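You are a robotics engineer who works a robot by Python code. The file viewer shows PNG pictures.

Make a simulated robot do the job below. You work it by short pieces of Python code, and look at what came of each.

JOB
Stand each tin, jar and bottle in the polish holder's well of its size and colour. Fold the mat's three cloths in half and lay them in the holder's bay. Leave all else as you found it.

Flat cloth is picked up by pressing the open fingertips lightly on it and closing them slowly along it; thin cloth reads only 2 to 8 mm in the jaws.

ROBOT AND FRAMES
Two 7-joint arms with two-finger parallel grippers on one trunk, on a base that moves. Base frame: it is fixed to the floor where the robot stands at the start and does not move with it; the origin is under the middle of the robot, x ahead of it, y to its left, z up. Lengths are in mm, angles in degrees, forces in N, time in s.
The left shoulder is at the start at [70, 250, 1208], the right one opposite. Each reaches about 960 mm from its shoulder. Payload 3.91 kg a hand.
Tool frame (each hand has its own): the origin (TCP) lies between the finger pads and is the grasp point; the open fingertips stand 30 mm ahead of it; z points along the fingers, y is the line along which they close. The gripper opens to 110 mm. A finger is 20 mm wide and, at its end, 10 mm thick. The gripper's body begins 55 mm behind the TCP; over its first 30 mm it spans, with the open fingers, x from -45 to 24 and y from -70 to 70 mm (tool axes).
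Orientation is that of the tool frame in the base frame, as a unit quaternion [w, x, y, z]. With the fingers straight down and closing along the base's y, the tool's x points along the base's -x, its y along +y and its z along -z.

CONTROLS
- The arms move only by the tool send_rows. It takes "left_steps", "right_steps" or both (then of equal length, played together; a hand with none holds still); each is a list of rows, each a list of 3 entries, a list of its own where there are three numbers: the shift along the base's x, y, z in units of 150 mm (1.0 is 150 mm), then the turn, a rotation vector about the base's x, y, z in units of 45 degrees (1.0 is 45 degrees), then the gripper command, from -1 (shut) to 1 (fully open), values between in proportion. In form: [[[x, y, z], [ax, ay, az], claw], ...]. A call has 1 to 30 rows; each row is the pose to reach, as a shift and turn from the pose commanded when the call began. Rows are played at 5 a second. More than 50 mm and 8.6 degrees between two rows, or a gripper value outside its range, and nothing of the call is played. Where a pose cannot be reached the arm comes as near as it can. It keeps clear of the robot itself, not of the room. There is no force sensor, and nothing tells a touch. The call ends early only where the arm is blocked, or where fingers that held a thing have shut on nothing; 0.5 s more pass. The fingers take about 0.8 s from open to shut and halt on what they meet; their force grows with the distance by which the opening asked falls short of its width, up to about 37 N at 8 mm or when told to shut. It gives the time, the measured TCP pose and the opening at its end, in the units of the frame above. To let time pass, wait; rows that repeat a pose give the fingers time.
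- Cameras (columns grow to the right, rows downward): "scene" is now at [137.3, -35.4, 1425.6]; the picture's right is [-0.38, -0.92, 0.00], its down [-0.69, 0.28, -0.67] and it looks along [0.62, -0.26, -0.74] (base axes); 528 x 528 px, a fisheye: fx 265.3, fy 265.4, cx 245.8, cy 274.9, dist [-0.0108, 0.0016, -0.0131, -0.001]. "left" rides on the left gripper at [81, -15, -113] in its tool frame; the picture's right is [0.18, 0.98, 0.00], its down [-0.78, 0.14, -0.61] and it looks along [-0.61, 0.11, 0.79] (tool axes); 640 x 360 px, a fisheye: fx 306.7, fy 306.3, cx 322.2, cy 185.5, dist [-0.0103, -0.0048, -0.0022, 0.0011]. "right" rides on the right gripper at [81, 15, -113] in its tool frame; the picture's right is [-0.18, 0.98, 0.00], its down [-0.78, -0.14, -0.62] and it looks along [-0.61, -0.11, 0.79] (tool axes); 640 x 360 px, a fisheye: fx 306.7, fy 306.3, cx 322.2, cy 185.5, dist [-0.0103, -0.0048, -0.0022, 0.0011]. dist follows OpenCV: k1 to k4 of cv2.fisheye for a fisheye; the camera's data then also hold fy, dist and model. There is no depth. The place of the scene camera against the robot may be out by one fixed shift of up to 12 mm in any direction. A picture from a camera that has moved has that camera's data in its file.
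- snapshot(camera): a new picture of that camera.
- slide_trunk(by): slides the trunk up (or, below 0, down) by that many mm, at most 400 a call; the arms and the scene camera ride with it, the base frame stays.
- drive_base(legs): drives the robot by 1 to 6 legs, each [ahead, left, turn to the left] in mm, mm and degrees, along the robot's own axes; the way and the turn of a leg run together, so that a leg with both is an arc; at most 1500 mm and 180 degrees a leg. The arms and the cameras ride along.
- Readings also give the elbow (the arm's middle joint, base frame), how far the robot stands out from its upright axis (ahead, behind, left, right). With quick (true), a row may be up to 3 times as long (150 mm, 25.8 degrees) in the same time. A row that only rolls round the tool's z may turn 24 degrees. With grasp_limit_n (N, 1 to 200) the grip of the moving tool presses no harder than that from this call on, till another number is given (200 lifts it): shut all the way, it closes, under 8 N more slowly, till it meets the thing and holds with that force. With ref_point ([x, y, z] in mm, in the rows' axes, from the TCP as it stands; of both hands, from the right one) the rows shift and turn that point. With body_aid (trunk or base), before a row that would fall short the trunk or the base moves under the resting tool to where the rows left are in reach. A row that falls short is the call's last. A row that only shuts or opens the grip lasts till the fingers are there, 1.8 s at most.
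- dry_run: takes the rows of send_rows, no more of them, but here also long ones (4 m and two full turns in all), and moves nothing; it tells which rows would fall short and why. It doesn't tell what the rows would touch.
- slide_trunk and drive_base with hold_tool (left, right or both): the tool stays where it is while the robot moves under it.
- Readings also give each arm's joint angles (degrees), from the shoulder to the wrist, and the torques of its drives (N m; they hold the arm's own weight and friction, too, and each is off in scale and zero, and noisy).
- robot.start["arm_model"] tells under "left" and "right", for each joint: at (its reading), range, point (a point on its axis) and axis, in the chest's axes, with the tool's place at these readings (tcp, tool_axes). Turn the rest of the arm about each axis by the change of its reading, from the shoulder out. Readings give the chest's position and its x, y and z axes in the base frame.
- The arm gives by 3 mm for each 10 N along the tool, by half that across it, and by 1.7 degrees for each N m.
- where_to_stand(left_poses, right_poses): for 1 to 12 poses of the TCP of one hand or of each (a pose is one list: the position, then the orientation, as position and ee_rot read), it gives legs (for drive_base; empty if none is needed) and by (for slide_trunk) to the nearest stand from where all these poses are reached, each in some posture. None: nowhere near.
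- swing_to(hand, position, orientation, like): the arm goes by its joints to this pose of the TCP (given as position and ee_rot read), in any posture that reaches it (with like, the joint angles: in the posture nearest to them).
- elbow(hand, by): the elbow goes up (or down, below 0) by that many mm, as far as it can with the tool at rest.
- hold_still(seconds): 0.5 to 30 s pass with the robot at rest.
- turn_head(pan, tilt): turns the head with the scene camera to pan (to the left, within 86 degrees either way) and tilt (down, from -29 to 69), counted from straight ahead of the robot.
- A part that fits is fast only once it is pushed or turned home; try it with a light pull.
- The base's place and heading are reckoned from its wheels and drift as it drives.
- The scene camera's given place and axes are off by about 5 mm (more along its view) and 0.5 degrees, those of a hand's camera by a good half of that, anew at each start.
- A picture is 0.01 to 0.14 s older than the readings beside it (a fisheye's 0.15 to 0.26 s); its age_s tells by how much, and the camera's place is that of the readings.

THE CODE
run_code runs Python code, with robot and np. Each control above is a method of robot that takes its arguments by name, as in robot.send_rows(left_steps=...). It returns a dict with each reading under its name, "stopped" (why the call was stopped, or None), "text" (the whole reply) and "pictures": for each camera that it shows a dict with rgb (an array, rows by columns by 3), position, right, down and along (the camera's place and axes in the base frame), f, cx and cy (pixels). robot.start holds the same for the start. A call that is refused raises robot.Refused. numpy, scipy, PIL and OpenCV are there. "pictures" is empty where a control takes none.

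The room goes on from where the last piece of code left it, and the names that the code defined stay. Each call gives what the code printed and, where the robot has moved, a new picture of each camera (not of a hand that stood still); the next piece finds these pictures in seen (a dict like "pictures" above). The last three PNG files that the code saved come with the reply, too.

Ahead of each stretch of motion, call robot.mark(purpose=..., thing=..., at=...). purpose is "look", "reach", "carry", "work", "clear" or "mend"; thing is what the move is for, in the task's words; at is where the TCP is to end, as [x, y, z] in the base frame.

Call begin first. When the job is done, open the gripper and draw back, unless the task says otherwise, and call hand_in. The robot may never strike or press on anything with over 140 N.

Request:
begin()

```text
The code runs in /workdir/runs/start0.
clock: 0.0
left_position: [336.2, 87.8, 1042.0]
left_ee_rot: [-0.002, -0.001, 1.0, -0.003]
left_width: 109.8
left_joint angles: [74.9, 30.0, -70.4, 138.9, -89.8, 107.2, -73.2]
left_joint torques: [20.67, 2.1, 6.71, -0.86, -0.23, -0.35, 0.24]
left_elbow: [415.0, 434.0, 1121.0]
right_position: [425.3, -268.6, 1034.6]
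right_ee_rot: [0.003, 0.0, 1.0, 0.004]
right_width: 109.8
right_joint angles: [78.9, 63.7, -73.9, 132.0, -89.9, 97.3, -112.4]
right_joint torques: [15.95, 2.61, 8.49, 1.02, -0.01, -0.03, 0.18]
right_elbow: [261.9, -599.9, 1176.0]
trunk travel left (down, up): [-643.0, 297.0]
robot x, y, heading: [1.6, 2.5, 0.1]
stands out: [490.0, 290.0, 510.0, 670.0]
chest position: [3.8, -1.0, 1207.2]
chest axes: [[1.0, 0.0, -0.0033], [0.0, 1.0, 0.0008], [0.0033, -0.0008, 1.0]]
head pan, tilt: [-22.5, 47.7]
at 0 s; pictures: scene, right, left
```

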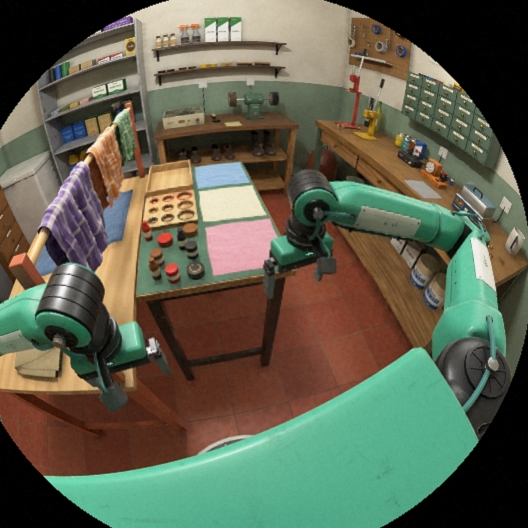

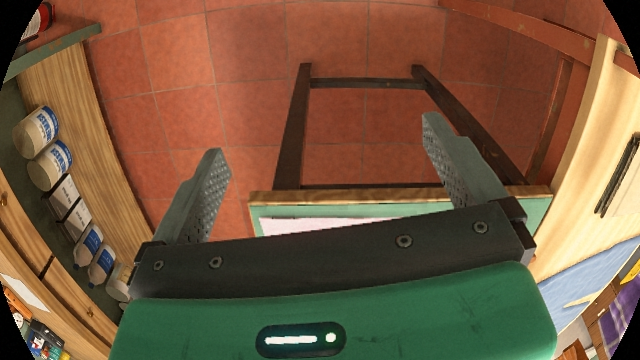

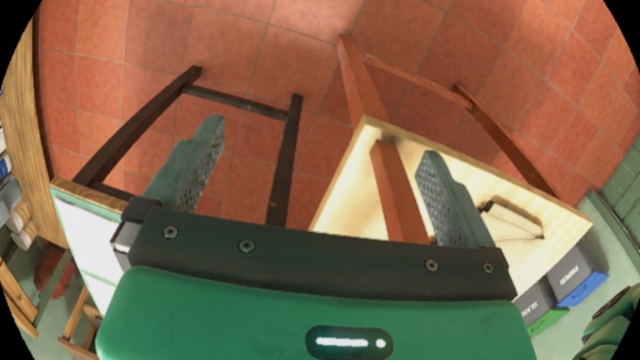

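```python
import numpy as np, cv2, json
from PIL import Image
s=robot.start
print(s.keys())
for k,v in s.items():
    if k not in('pictures','text'): print(k, v)
for k,p in s['pictures'].items():
    print(k,{a:b for a,b in p.items() if a!='rgb'})
im=Image.fromarray(s['pictures']['scene']['rgb'])
im.crop((110,130,310,330)).resize((1000,1000),Image.BICUBIC).save('a.png')
im.resize((1056,1056),Image.BICUBIC).save('b.png')
print([m for m in dir(robot) if not m.startswith('_')])
```

```text
dict_keys(['stopped', 'text', 'clock', 'left_position', 'left_ee_rot', 'left_width', 'left_joint angles', 'left_joint torques', 'left_elbow', 'right_position', 'right_ee_rot', 'right_width', 'right_joint angles', 'right_joint torques', 'right_elbow', 'trunk travel left (down, up)', 'robot x, y, heading', 'stands out', 'chest position', 'chest axes', 'head pan, tilt', 'pictures', 'arm_model'])
stopped None
clock 0.0
left_position [336.2, 87.8, 1042.0]
left_ee_rot [-0.002, -0.001, 1.0, -0.003]
left_width 109.8
left_joint angles [74.9, 30.0, -70.4, 138.9, -89.8, 107.2, -73.2]
left_joint torques [20.67, 2.1, 6.71, -0.86, -0.23, -0.35, 0.24]
left_elbow [415.0, 434.0, 1121.0]
right_position [425.3, -268.6, 1034.6]
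right_ee_rot [0.003, 0.0, 1.0, 0.004]
right_width 109.8
right_joint angles [78.9, 63.7, -73.9, 132.0, -89.9, 97.3, -112.4]
right_joint torques [15.95, 2.61, 8.49, 1.02, -0.01, -0.03, 0.18]
right_elbow [261.9, -599.9, 1176.0]
trunk travel left (down, up) [-643.0, 297.0]
robot x, y, heading [1.6, 2.5, 0.1]
stands out [490.0, 290.0, 510.0, 670.0]
chest position [3.8, -1.0, 1207.2]
chest axes [[1.0, 0.0, -0.0033], [0.0, 1.0, 0.0008], [0.0033, -0.0008, 1.0]]
head pan, tilt [-22.5, 47.7]
arm_model {'left': {'at': [74.92, 29.98, -70.4, 138.88, -89.76, 107.18, -73.19], 'range': [[-66.0, 170.0], [-23.0, 147.0], [-147.0, 147.0], [2.0, 144.0], [-164.0, 164.0], [-115.0, 115.0], [-172.0, 172.0]], 'point': [[66.1, 175.3, 0.4], [66.1, 250.9, 0.4], [166.5, 310.9, -26.4], [411.7, 434.4, -84.8], [398.3, 320.6, -48.9], [329.2, 91.0, 27.1], [329.3, 90.5, -27.9]], 'axis': [[0.0, -1.0, 0.0008], [0.2571, 0.0007, 0.9664], [-0.8371, -0.4995, 0.2231], [-0.0802, -0.2913, -0.9533], [0.2748, 0.9128, -0.302], [0.9578, -0.2874, 0.0028], [-0.0006, 0.0076, 1.0]], 'slides': [False, False, False, False, False, False, False], 'tcp': [329.3, 89.5, -162.9], 'tool_axes': [[-1.0, -0.002, -0.0006], [-0.002, 1.0, -0.0076], [0.0006, -0.0076, -1.0]]}, 'right': {'at': [78.95, 63.69, -73.87, 131.98, -89.92, 97.32, -112.45], 'range': [[-66.0, 170.0], [-23.0, 147.0], [-147.0, 147.0], [2.0, 144.0], [-164.0, 164.0], [-115.0, 115.0], [-172.0, 172.0]], 'point': [[66.1, -173.5, 0.7], [66.0, -249.1, 0.7], [118.3, -356.6, -9.2], [258.1, -599.1, -30.2], [321.2, -498.3, -13.7], [415.9, -267.8, 20.8], [416.7, -267.5, -34.2]], 'axis': [[0.0, -1.0, 0.0008], [-0.1885, -0.0008, -0.9821], [0.4352, -0.8965, -0.0828], [-0.0634, -0.1223, 0.9905], [0.3766, 0.9162, 0.1372], [-0.9243, 0.3815, -0.0106], [0.0136, 0.0051, -0.9999]], 'slides':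 [False, False, False, False, False, False, False], 'tcp': [418.5, -266.8, -169.2], 'tool_axes': [[-0.9999, -0.0003, -0.0136], [-0.0004, 1.0, 0.0051], [0.0136, 0.0051, -0.9999]]}}
scene {'position': array([ 137.3,  -35.4, 1425.6]), 'right': array([-3.824e-01, -9.240e-01,  5.000e-04]), 'down': array([-0.6856,  0.2834, -0.6705]), 'along': array([ 0.6194, -0.2568, -0.7419]), 'f': 265.3, 'cx': 245.8, 'cy': 274.9, 'fy': 265.4, 'dist': array([-0.0108,  0.0016, -0.0131, -0.001 ]), 'model': 'fisheye', 'age_s': 0.242}
right {'position': array([ 343.9, -254.7, 1146.5]), 'right': array([0.1786, 0.9839, 0.009 ]), 'down': array([ 0.7705, -0.1455,  0.6206]), 'along': array([ 0.6119, -0.1038, -0.784 ]), 'f': 306.7, 'cx': 322.2, 'cy': 185.5, 'fy': 306.3, 'dist': array([-0.0103, -0.0048, -0.0022,  0.0011]), 'model': 'fisheye', 'age_s': 0.177}
left {'position': array([ 255.7,   73.9, 1154.9]), 'right': array([-0.1796,  0.9837, -0.0041]), 'down': array([0.7781, 0.1446, 0.6111]), 'along': array([ 0.6018,  0.1067, -0.7915]), 'f': 306.7, 'cx': 322.2, 'cy': 185.5, 'fy': 306.3, 'dist': array([-0.0103, -0.0048, -0.0022,  0.0011]), 'model': 'fisheye', 'age_s': 0.181}
['Refused', 'start']
at 0 s; pictures: a.png, b.png
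```

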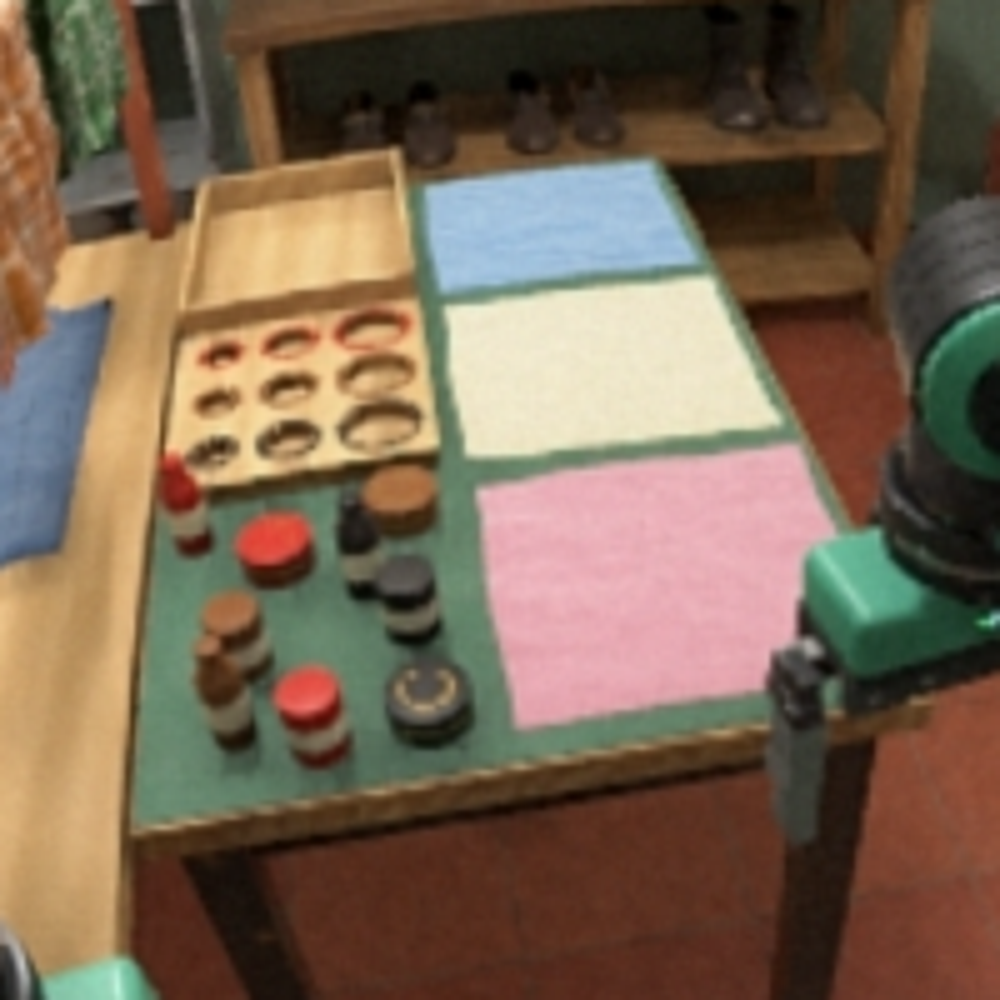

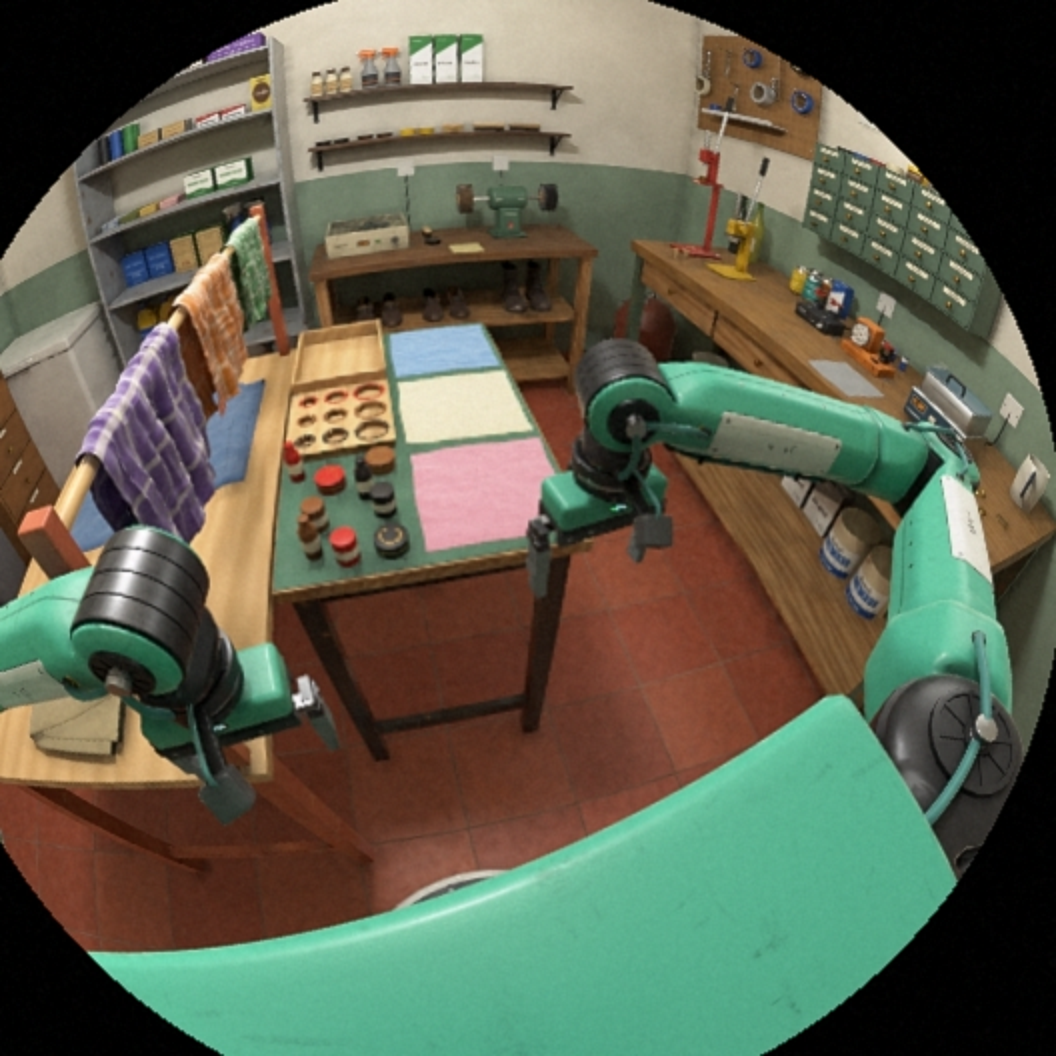

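```python
from scipy.spatial.transform import Rotation as Rot
from scipy.optimize import least_squares
from PIL import ImageDraw
np.set_printoptions(precision=1,suppress=True,linewidth=150)
def ray(p,u,v):
    x=(u-p['cx'])/p['f']; y=(v-p['cy'])/p.get('fy',p['f'])
    td=np.hypot(x,y); k=p['dist']; t=td
    for i in range(20):
        f=t*(1+k[0]*t**2+k[1]*t**4+k[2]*t**6+k[3]*t**8)-td
        df=1+3*k[0]*t**2+5*k[1]*t**4+7*k[2]*t**6+9*k[3]*t**8
        t-=f/df
    if td<1e-9: d=np.array([0,0,1.])
    else: d=np.array([np.sin(t)*x/td,np.sin(t)*y/td,np.cos(t)])
    d=d[0]*np.array(p['right'])+d[1]*np.array(p['down'])+d[2]*np.array(p['along'])
    return d/np.linalg.norm(d)
def proj(p,P):
    P=np.asarray(P,float); D=P-np.array(p['position'])
    x=D@np.array(p['right']); y=D@np.array(p['down']); z=D@np.array(p['along'])
    r=np.hypot(x,y)+1e-12; t=np.arctan2(r,z); k=p['dist']
    td=t*(1+k[0]*t**2+k[1]*t**4+k[2]*t**6+k[3]*t**8)
    return np.stack([p['cx']+p['f']*td*x/r,p['cy']+p.get('fy',p['f'])*td*y/r],-1)
def onz(p,u,v,z):
    d=ray(p,u,v); o=np.array(p['position']); return o+d*(z-o[2])/d[2]
def tri(obs):
    A=np.zeros((3,3));b=np.zeros(3)
    for p,u,v in obs:
        d=ray(p,u,v);M=np.eye(3)-np.outer(d,d);A+=M;b+=M@np.array(p['position'])
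    X=np.linalg.solve(A,b)
    return X,[np.round(proj(p,X)-[u,v],1) for p,u,v in obs]
def crop(p,box,sc,name,grid=10):
    im=Image.fromarray(p['rgb']).crop(box); w,h=im.size
    im=im.resize((int(w*sc),int(h*sc)),Image.BICUBIC); d=ImageDraw.Draw(im)
    if grid:
        for u in range((box[0]//grid+1)*grid,box[2],grid):
            X=(u+.5-box[0])*sc; d.line([(X,0),(X,8)],fill=(255,255,0)); d.text((X+2,8),str(u),fill=(255,255,0))
        for v in range((box[1]//grid+1)*grid,box[3],grid):
            Y=(v+.5-box[1])*sc; d.line([(0,Y),(8,Y)],fill=(255,255,0)); d.text((10,Y-5),str(v),fill=(255,255,0))
    if name: im.save(name)
    return im
def ortho(p,z,x0,x1,y0,y1,res,name=None,grid=100,fr=None):
    # picture: up = +x, left = +y ; fr=(origin,heading) for a local frame
    xs=np.arange(x1,x0,-res); ys=np.arange(y1,y0,-res)
    X,Y=np.meshgrid(xs,ys,indexing='ij')
    if fr is not None:
        o,h=fr;c,s_=np.cos(np.radians(h)),np.sin(np.radians(h))
        X,Y=o[0]+c*X-s_*Y,o[1]+s_*X+c*Y
    uv=proj(p,np.stack([X,Y,np.full_like(X,z,dtype=float)],-1)).astype(np.float32)
    out=cv2.remap(p['rgb'],uv[...,0],uv[...,1],cv2.INTER_CUBIC)
    if name:
        im=Image.fromarray(out); d=ImageDraw.Draw(im,'RGBA')
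        if grid:
            for x in np.arange(np.ceil(x0/grid)*grid,x1,grid):
                r=(x1-x)/res; d.line([(0,r),(im.size[0],r)],fill=(255,255,0,70)); d.text((2,r),'%d'%x,fill=(255,255,0,255))
            for y in np.arange(np.ceil(y0/grid)*grid,y1,grid):
                c=(y1-y)/res; d.line([(c,0),(c,im.size[1])],fill=(255,255,0,70)); d.text((c+2,2),'%d'%y,fill=(255,255,0,255))
        im.save(name)
    return out
S0=robot.start['pictures']
crop(S0['scene'],(120,230,320,400),5,'a.png')
crop(S0['right'],(230,40,600,260),3,'b.png',20)
crop(S0['left'],(20,20,420,300),3,'c.png',20)
```

```text
at 0 s; pictures: a.png, b.png, c.png
```

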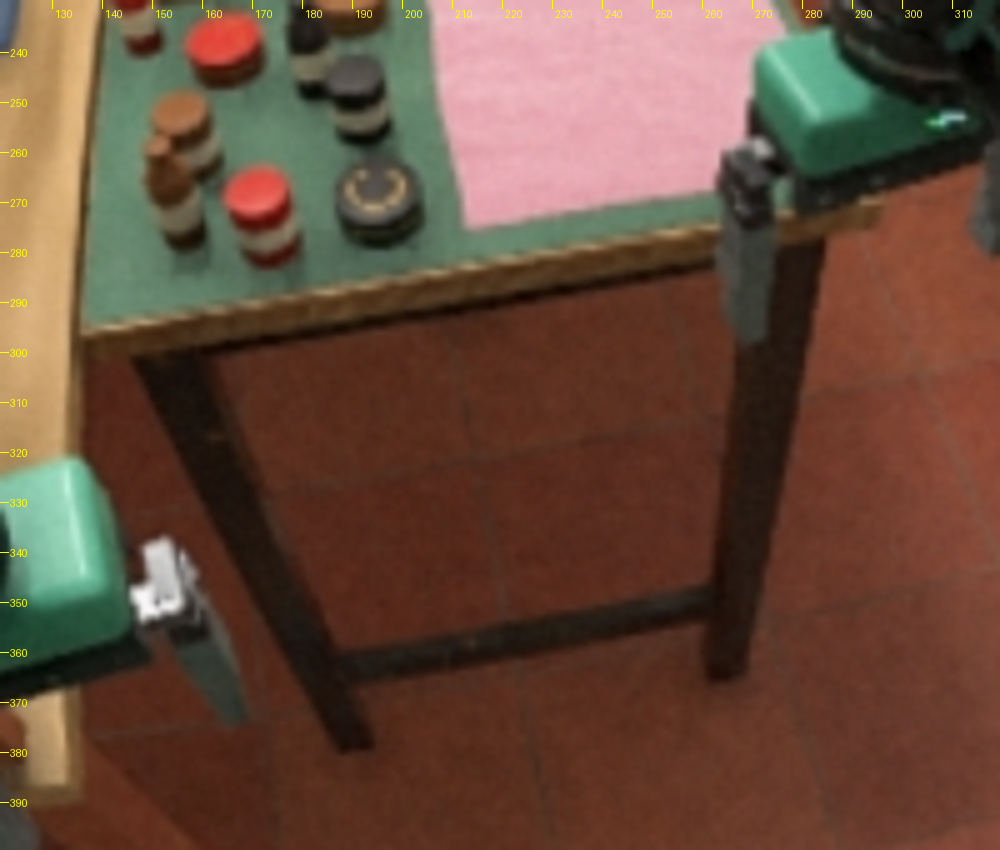

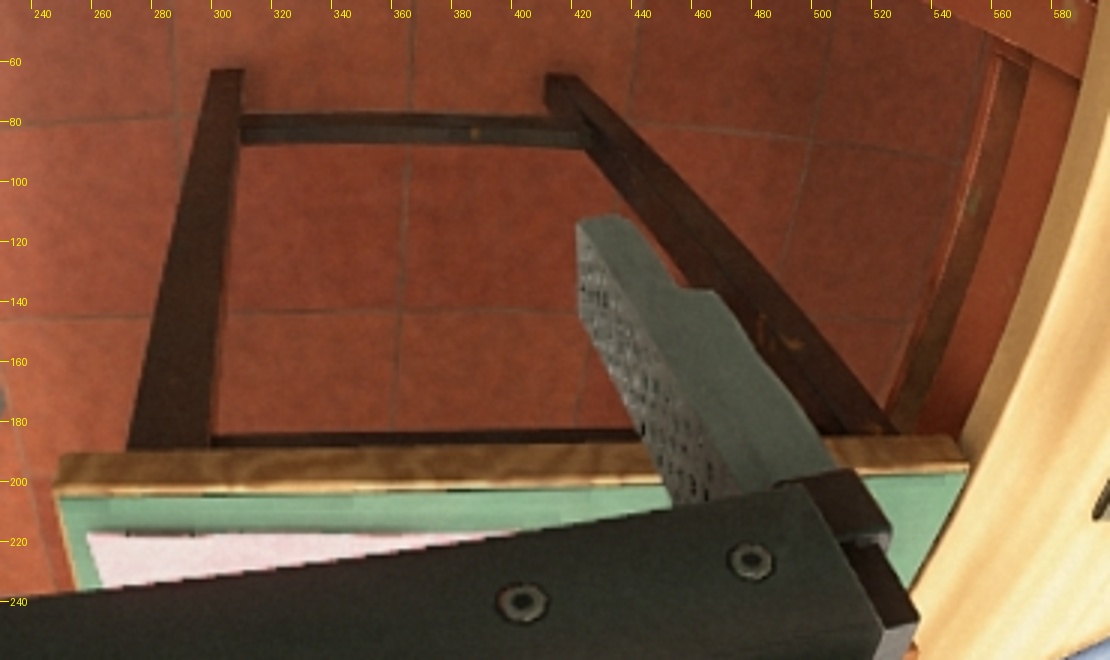

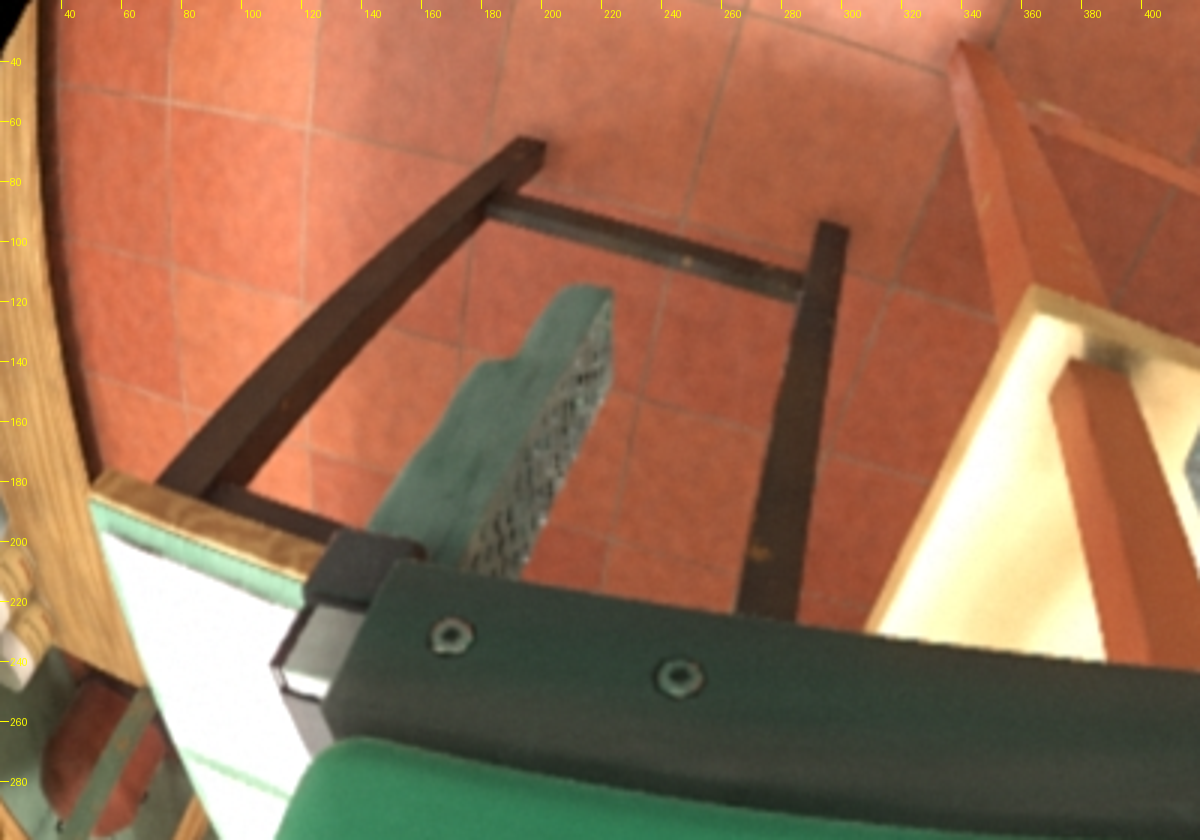

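```python
sc,rc,lc=S0['scene'],S0['right'],S0['left']
print('near right top corner',tri([(sc,295.5,269.5),(rc,247.3,204),(lc,49,185)]))
print(tri([(rc,247.3,204),(lc,49,185)]))
print('pink corner',tri([(rc,258.5,217),(lc,53,196.5)]))
print('leg foot R',tri([(sc,268.5,365),(rc,299.5,62.5),(lc,193,64.5)]))
print('leg foot L',tri([(sc,187,380),(rc,421.5,64),(lc,302,95.5)]))
print('left table corner',tri([(sc,133,386),(lc,366,123)]))
ortho(sc,750,-400,2200,-1700,900,2.6,'a.png',200)
ortho(sc,0,-400,2600,-2000,1000,3,'b.png',200)
```

```text
near right top corner (array([ 604.8, -404.2,  823.4]), [array([ 1.2, -1.3]), array([ 2.4, -2.9]), array([0.4, 0.5])])
(array([ 609.9, -411. ,  820. ]), [array([-0.4, -1.2]), array([0.1, 0.9])])
pink corner (array([ 628.1, -397.8,  830.9]), [array([-0.4, -1.2]), array([0., 1.])])
leg foot R (array([ 627. , -382. ,   17.7]), [array([0.7, 0.1]), array([-0.1, -1.7]), array([0.4, 2.1])])
leg foot L (array([697.1,  73.6,  37.4]), [array([1.2, 0.5]), array([ 0.2, -1. ]), array([0.8, 2.3])])
left table corner (array([424.1, 163. , 783.2]), [array([0.2, 0.4]), array([-0.1,  0.9])])
at 0 s; pictures: a.png, b.png
```

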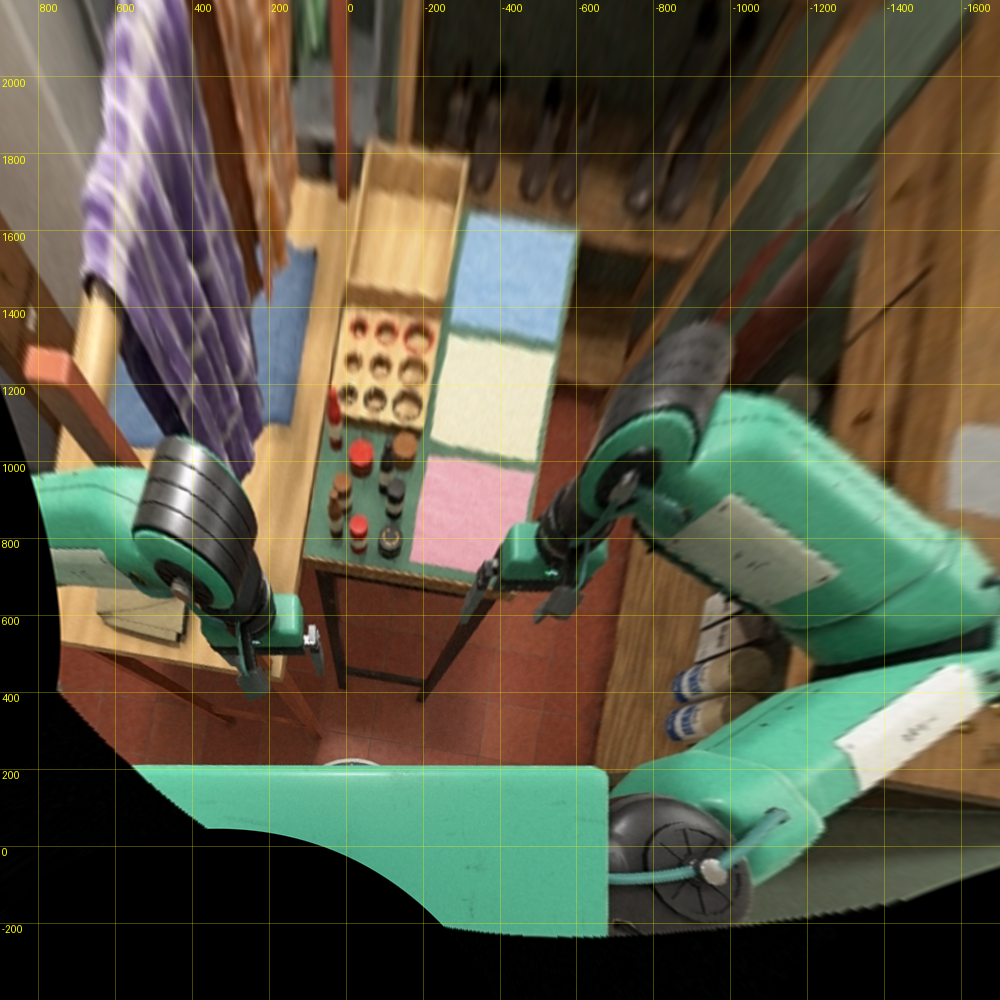

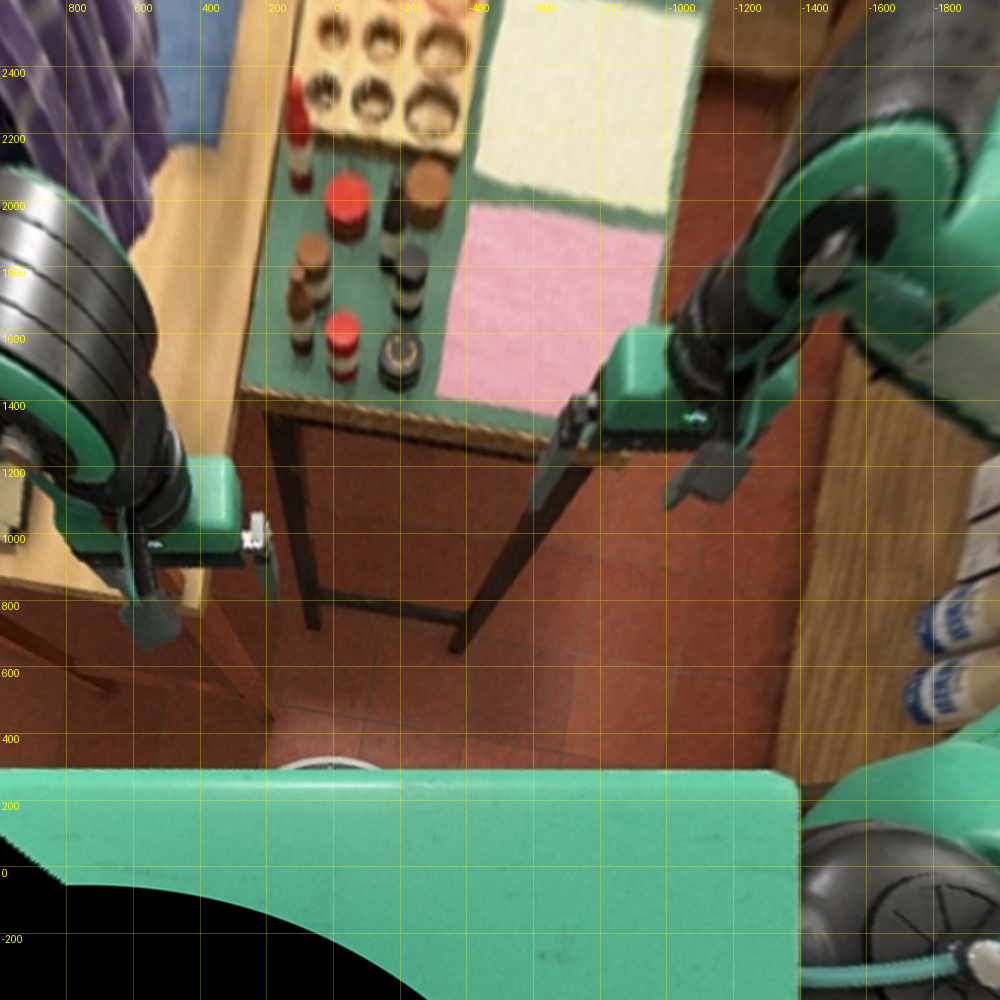

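```python
crop(sc,(290,100,528,380),4,'a.png',10)
crop(rc,(0,0,200,360),3,'b.png',20)
ortho(sc,825,500,1700,-700,300,1.0,'c.png',100)
```

```text
at 0 s; pictures: a.png, b.png, c.png
```

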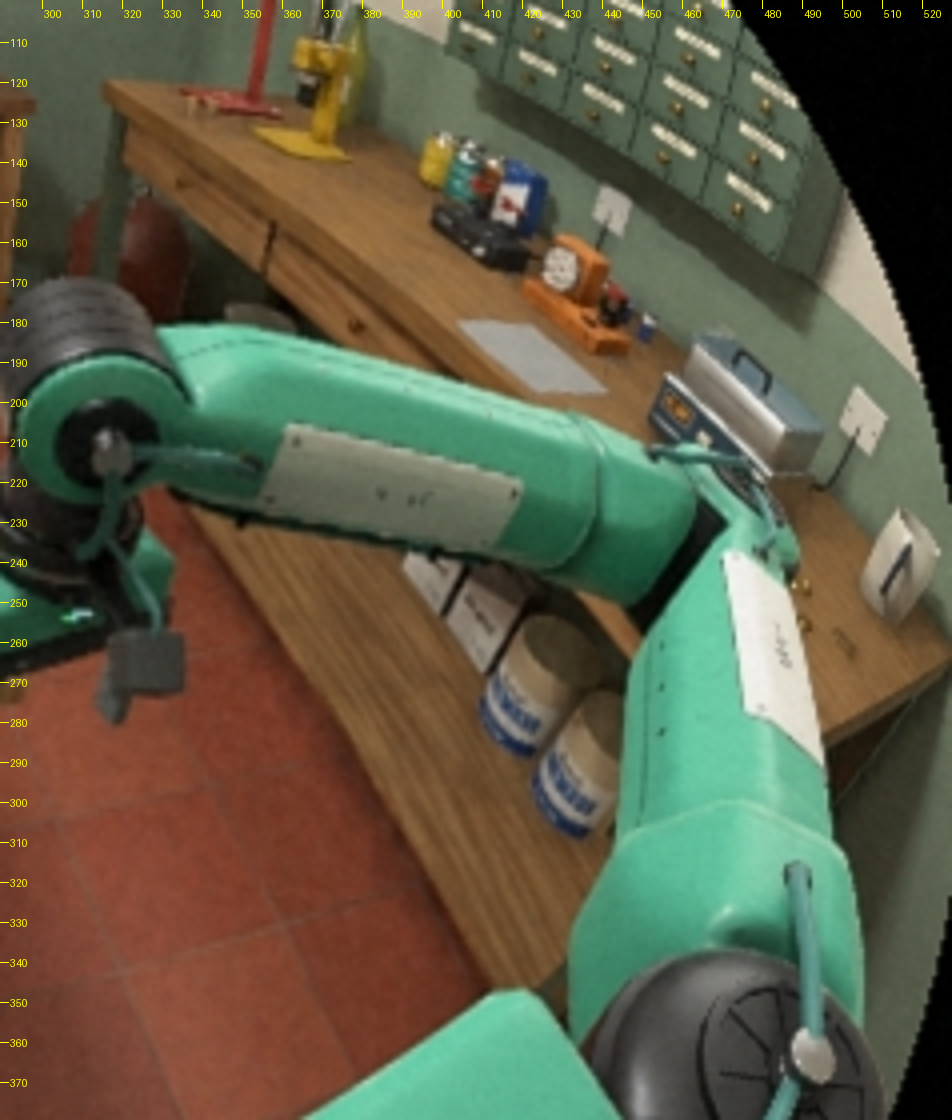

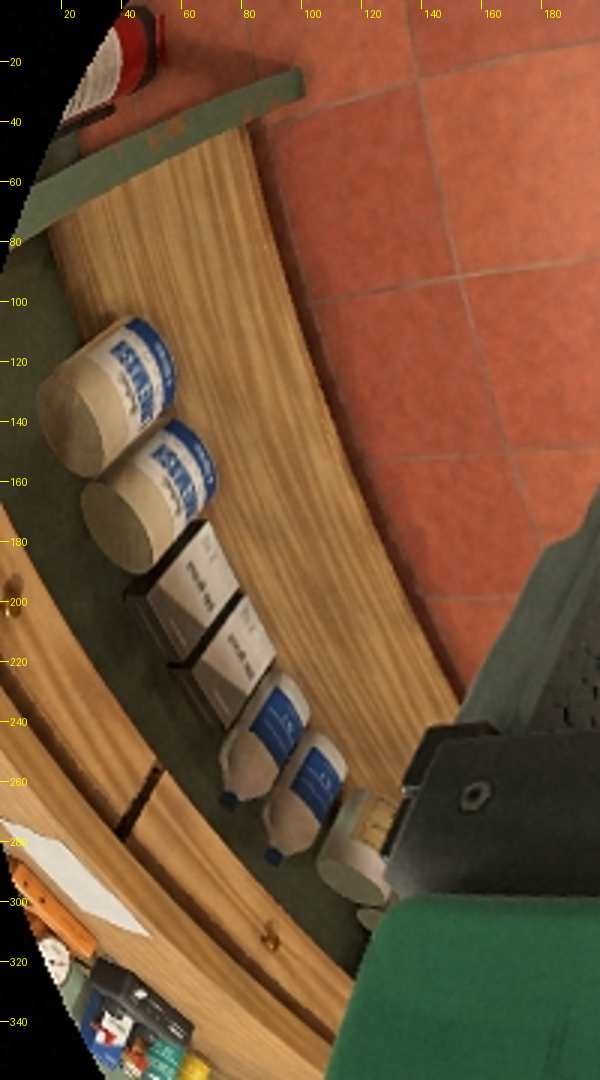

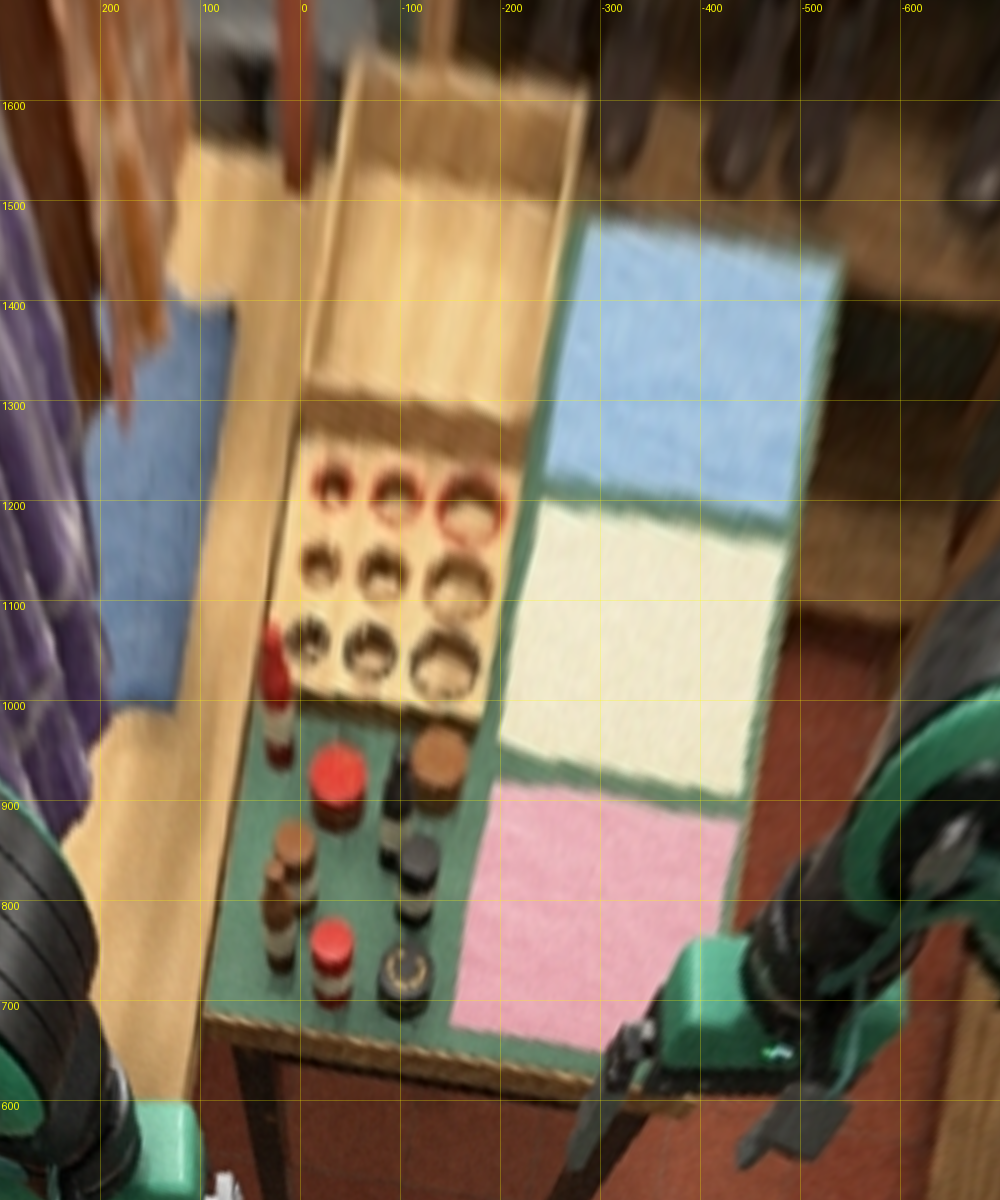

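```python
H=-9.5; O=np.array([605,-403.])
def loc(P):
    c,s_=np.cos(np.radians(H)),np.sin(np.radians(H)); d=np.array(P[:2])-O
    return np.array([c*d[0]+s_*d[1],-s_*d[0]+c*d[1],P[2] if len(P)>2 else 0])
print('leg foot',loc(onz(rc,100,32,0)),loc(onz(rc,100,22,0)))
X,e=tri([(sc,441,197),(rc,50,312)]);print('paper',loc(X),e)
X,e=tri([(sc,404,179.5),(rc,50,312)]);print('paper',loc(X),e)
X,e=tri([(sc,379,181),(rc,90,313)]);print('knob',loc(X),e)
X,e=tri([(sc,358,156),(rc,41,279)]);print('gap',loc(X),e)
for z in(850,900,950): print(z,[loc(onz(sc,u,v,z)) for u,v in[(315.5,120),(380,170),(409,195),(449,259)]],[loc(onz(rc,u,v,z)) for u,v in[(0,240),(108,352)]])
for z in(100,150,200): print(z,[loc(onz(sc,u,v,z)) for u,v in[(340,235),(412,346)]],[loc(onz(rc,u,v,z)) for u,v in[(82,41),(152,234)]])
print('robot',loc([0,0,0]))
print('far table', [loc(onz(sc,u,v,0)) for u,v in[(287,197),(260,192)]])
q=[0,0,1,0]
print(robot.where_to_stand(left_poses=[[720,-30,860]+q,[1180,-30,880]+q],right_poses=[[1400,-150,900]+q,[1400,-500,850]+q]))
```

```text
leg foot [-231.4 -836.3    0. ] [-276.2 -825.6    0. ]
paper [-122.5 -219.  1130.2] [array([-33.9,   7.7]), array([-77. ,   4.5])]
paper [ 450.9 -830.2  885.2] [array([-0.4, -0.3]), array([-0.6, -0.7])]
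knob [ 635.3 -818.8  766.5] [array([-0.5, -0.3]), array([-0.7, -0.5])]
gap [-220.7   41.1 1206.6] [array([-7.1, 50. ]), array([  3. , 301.7])]
850 [array([1669.1, -861.9,  850. ]), array([ 620.6, -791.8,  850. ]), array([ 342.4, -790.9,  850. ]), array([-114.1, -645. ,  850. ])] [array([ 132.9, -823.6,  850. ]), array([ 849.7, -832.9,  850. ])]
900 [array([1478.8, -762.2,  900. ]), array([ 521.3, -698.2,  900. ]), array([ 267.3, -697.4,  900. ]), array([-149.5, -564.1,  900. ])] [array([  63. , -667.3,  900. ]), array([ 658.9, -675.1,  900. ])]
950 [array([1288.5, -662.6,  950. ]), array([ 422.1, -604.6,  950. ]), array([ 192.3, -603.9,  950. ]), array([-184.9, -483.3,  950. ])] [array([  -7., -511.,  950.]), array([ 468. , -517.2,  950. ])]
100 [array([ 904.6, -846. ,  100. ]), array([-173.1, -864.6,  100. ])] [array([-225. , -865.9,  100. ]), array([ 879.5, -874.3,  100. ])]
150 [array([ 850.8, -803.3,  150. ]), array([-186.3, -821.2,  150. ])] [array([-227.7, -819.6,  150. ]), array([ 824. , -827.6,  150. ])]
200 [array([ 797. , -760.7,  200. ]), array([-199.5, -777.8,  200. ])] [array([-230.4, -773.3,  200. ]), array([ 768.5, -780.9,  200. ])]
robot [-663.2  297.6    0. ]
far table [array([1701.1, -667.8,    0. ]), array([1854.1, -417.9,    0. ])]
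{'stopped': None, 'text': 'legs: [[975.0, -525.0, 0.0], [0.0, 0.0, 30.0]]\nby: 0.0', 'legs': [[975.0, -525.0, 0.0], [0.0, 0.0, 30.0]], 'by': 0.0, 'pictures': {}}
at 0 s; pictures: scene
```

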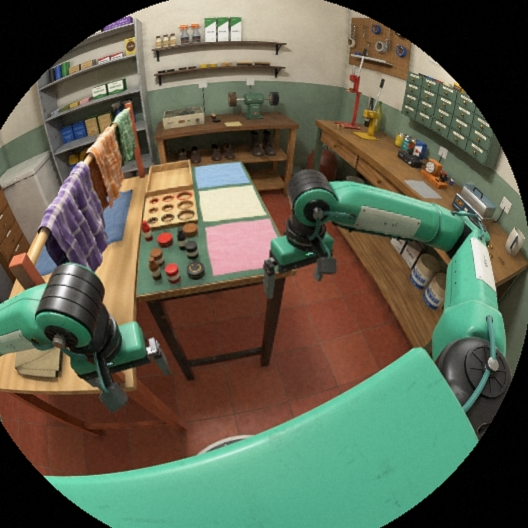

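```python
for uv in[(376,140),(394,141),(370,152)]: print(onz(lc,*uv,783))
crop(sc,(0,200,180,440),4.5,'a.png')
crop(lc,(300,80,640,360),3,'b.png',20)
for uv in[(12,257),(26,254),(26,263),(12,267),(45,232)]:
    print(uv,[onz(sc,*uv,z) for z in(1100,1150,1200,1250)])
print('far post',[onz(sc,141,176,783)],[onz(sc,128,104,z) for z in (1100,1150,1200,1250)])
```

```text
[445.7 183.4 783. ]
[441.9 209.3 783. ]
[466.5 180.3 783. ]
(12, 257) [array([ 695.3,  382.4, 1100. ]), array([ 609.6,  318.2, 1150. ]), array([ 523.9,  254.1, 1200. ]), array([ 438.3,  189.9, 1250. ])]
(26, 254) [array([ 679.8,  325.3, 1100. ]), array([ 596.5,  269.9, 1150. ]), array([ 513.2,  214.5, 1200. ]), array([ 429.9,  159.2, 1250. ])]
(26, 263) [array([ 641.1,  314.5, 1100. ]), array([ 563.7,  260.7, 1150. ]), array([ 486.3,  207. , 1200. ]), array([ 409. ,  153.3, 1250. ])]
(12, 267) [array([ 650.1,  367.1, 1100. ]), array([ 571.3,  305.3, 1150. ]), array([ 492.6,  243.5, 1200. ]), array([ 413.9,  181.7, 1250. ])]
(45, 232) [array([ 748. ,  277.7, 1100. ]), array([ 654.2,  229.6, 1150. ]), array([ 560.5,  181.5, 1200. ]), array([ 466.7,  133.4, 1250. ])]
far post [array([1626.,   10.,  783.])] [array([2607.9,   29.4, 1100. ]), array([2228.6,   19.4, 1150. ]), array([1849.2,    9.5, 1200. ]), array([1469.8,   -0.5, 1250. ])]
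at 0 s; pictures: a.png, b.png
```

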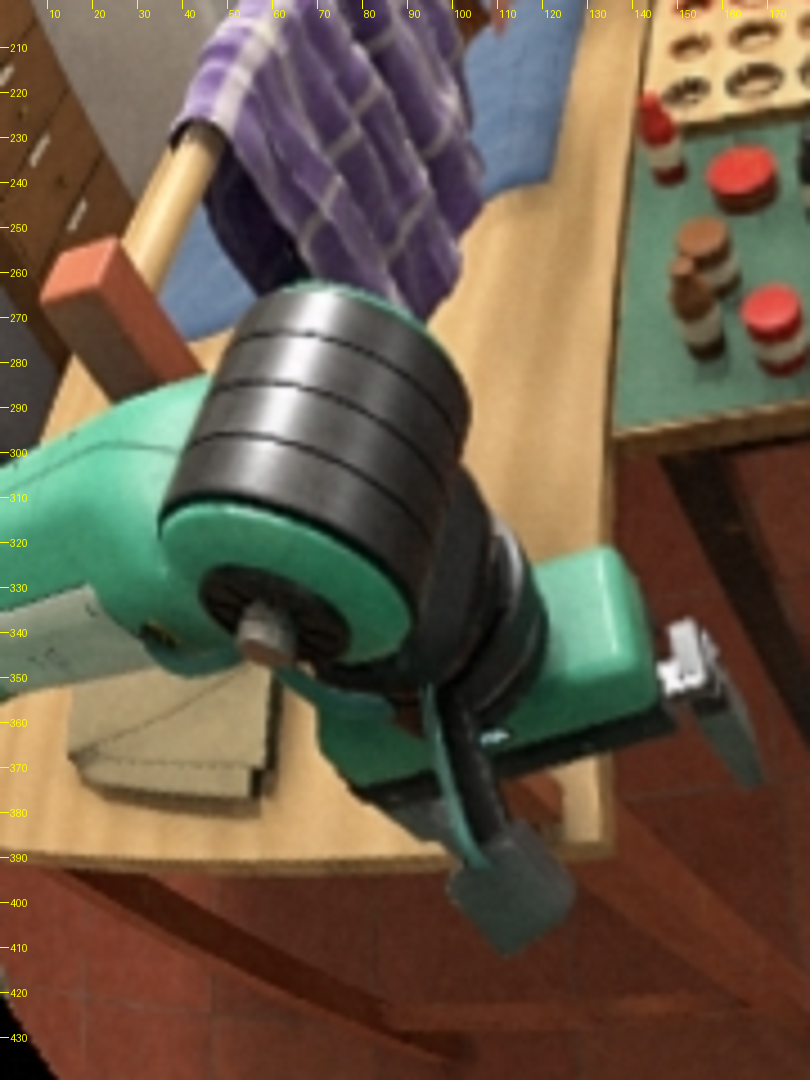

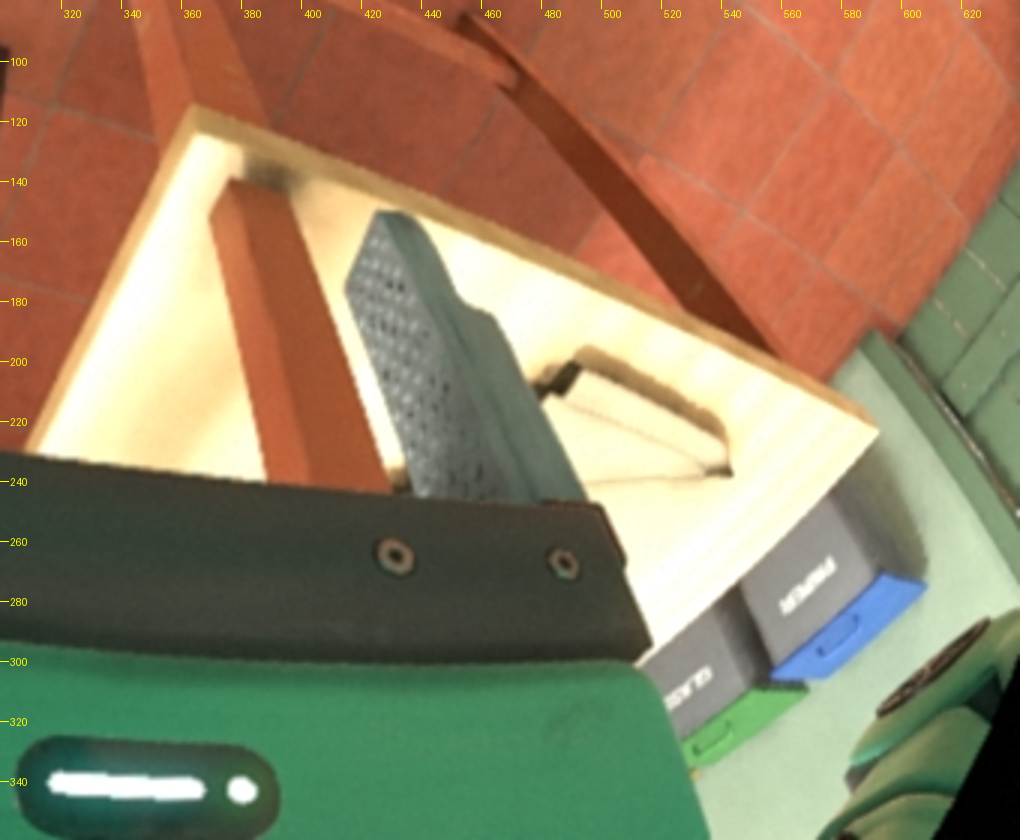

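```python
def show(r,keys=None):
    print('stopped:',r['stopped'])
    for k in r:
        if k in('text','pictures','stopped','chest axes'):continue
        if keys and not any(x in k for x in keys):continue
        print(' ',k,r[k])
robot.mark(purpose='reach',thing='the table with the polish holder, tins, jars and bottles',at=[340,-390,1042])
r=robot.drive_base(legs=[[-211,-871,80.5]])
show(r); LAST=r
```

```text
stopped: stopped in leg 1: the robot was blocked (the scanner: something stands in the base's way); the commanded pose is now the measured one
  clock 4.4
  left_position [311.1, 54.5, 1041.8]
  left_ee_rot [-0.003, -0.057, 0.998, -0.003]
  left_width 109.8
  left_joint angles [74.9, 30.0, -70.4, 138.8, -89.7, 107.2, -73.2]
  left_joint torques [20.53, 2.11, 6.77, -0.56, -0.15, -0.36, 0.26]
  left_elbow [350.9, 406.8, 1121.1]
  right_position [439.4, -289.5, 1034.5]
  right_ee_rot [0.003, -0.057, 0.998, 0.004]
  right_width 109.8
  right_joint angles [78.9, 63.7, -73.9, 132.0, -89.9, 97.3, -112.5]
  right_joint torques [15.62, 2.49, 7.92, 0.89, 0.02, -0.01, 0.11]
  right_elbow [315.0, -638.0, 1176.0]
  trunk travel left (down, up) [-643.0, 297.0]
  robot x, y, heading [-13.2, -68.9, 6.7]
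  stands out [490.0, 290.0, 510.0, 670.0]
  chest position [-9.1, -71.4, 1207.2]
  head pan, tilt [-22.5, 47.7]
  stopped in leg 1 the robot was blocked (the scanner: something stands in the base's way); the commanded pose is now the measured one
at 4 s; pictures: scene, right, left
```

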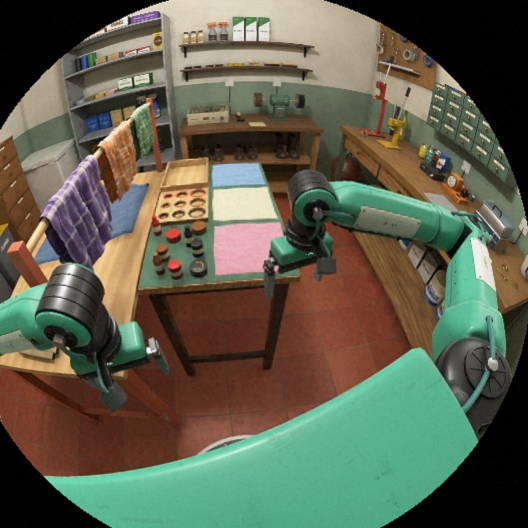

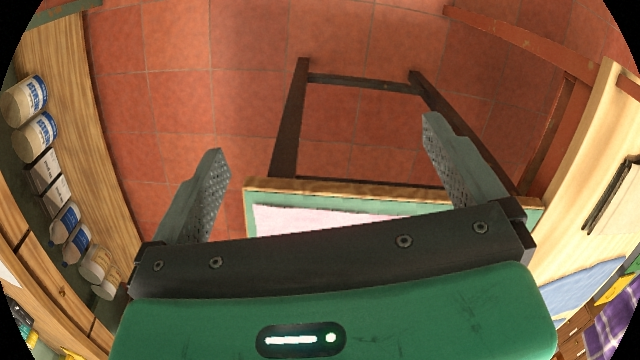

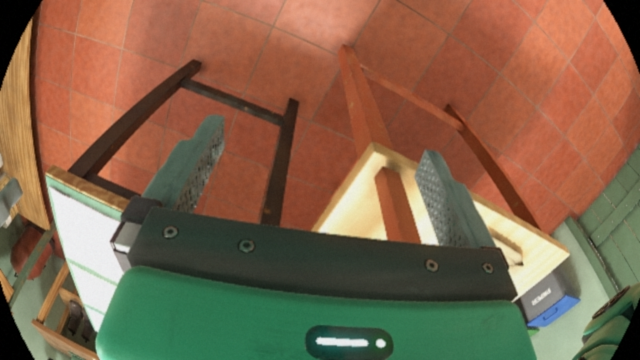

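```python
S1=dict(seen)
robot.mark(purpose='look',thing='the floor beside the base',at=[439,-290,1035])
r=robot.turn_head(pan=-86,tilt=55)
print(r['stopped'],list(r['pictures']))
p=robot.snapshot(camera='scene')['pictures']['scene']; S2=p
Image.fromarray(p['rgb']).resize((1056,1056),Image.BICUBIC).save('a.png')
ortho(S1['right'],0,-800,1200,-1600,800,2.4,'b.png',200)
ortho(S1['left'],0,-800,1200,-1000,1400,2.4,'c.png',200)
```

```text
None []
at 6 s; pictures: scene, a.png, b.png, c.png
```

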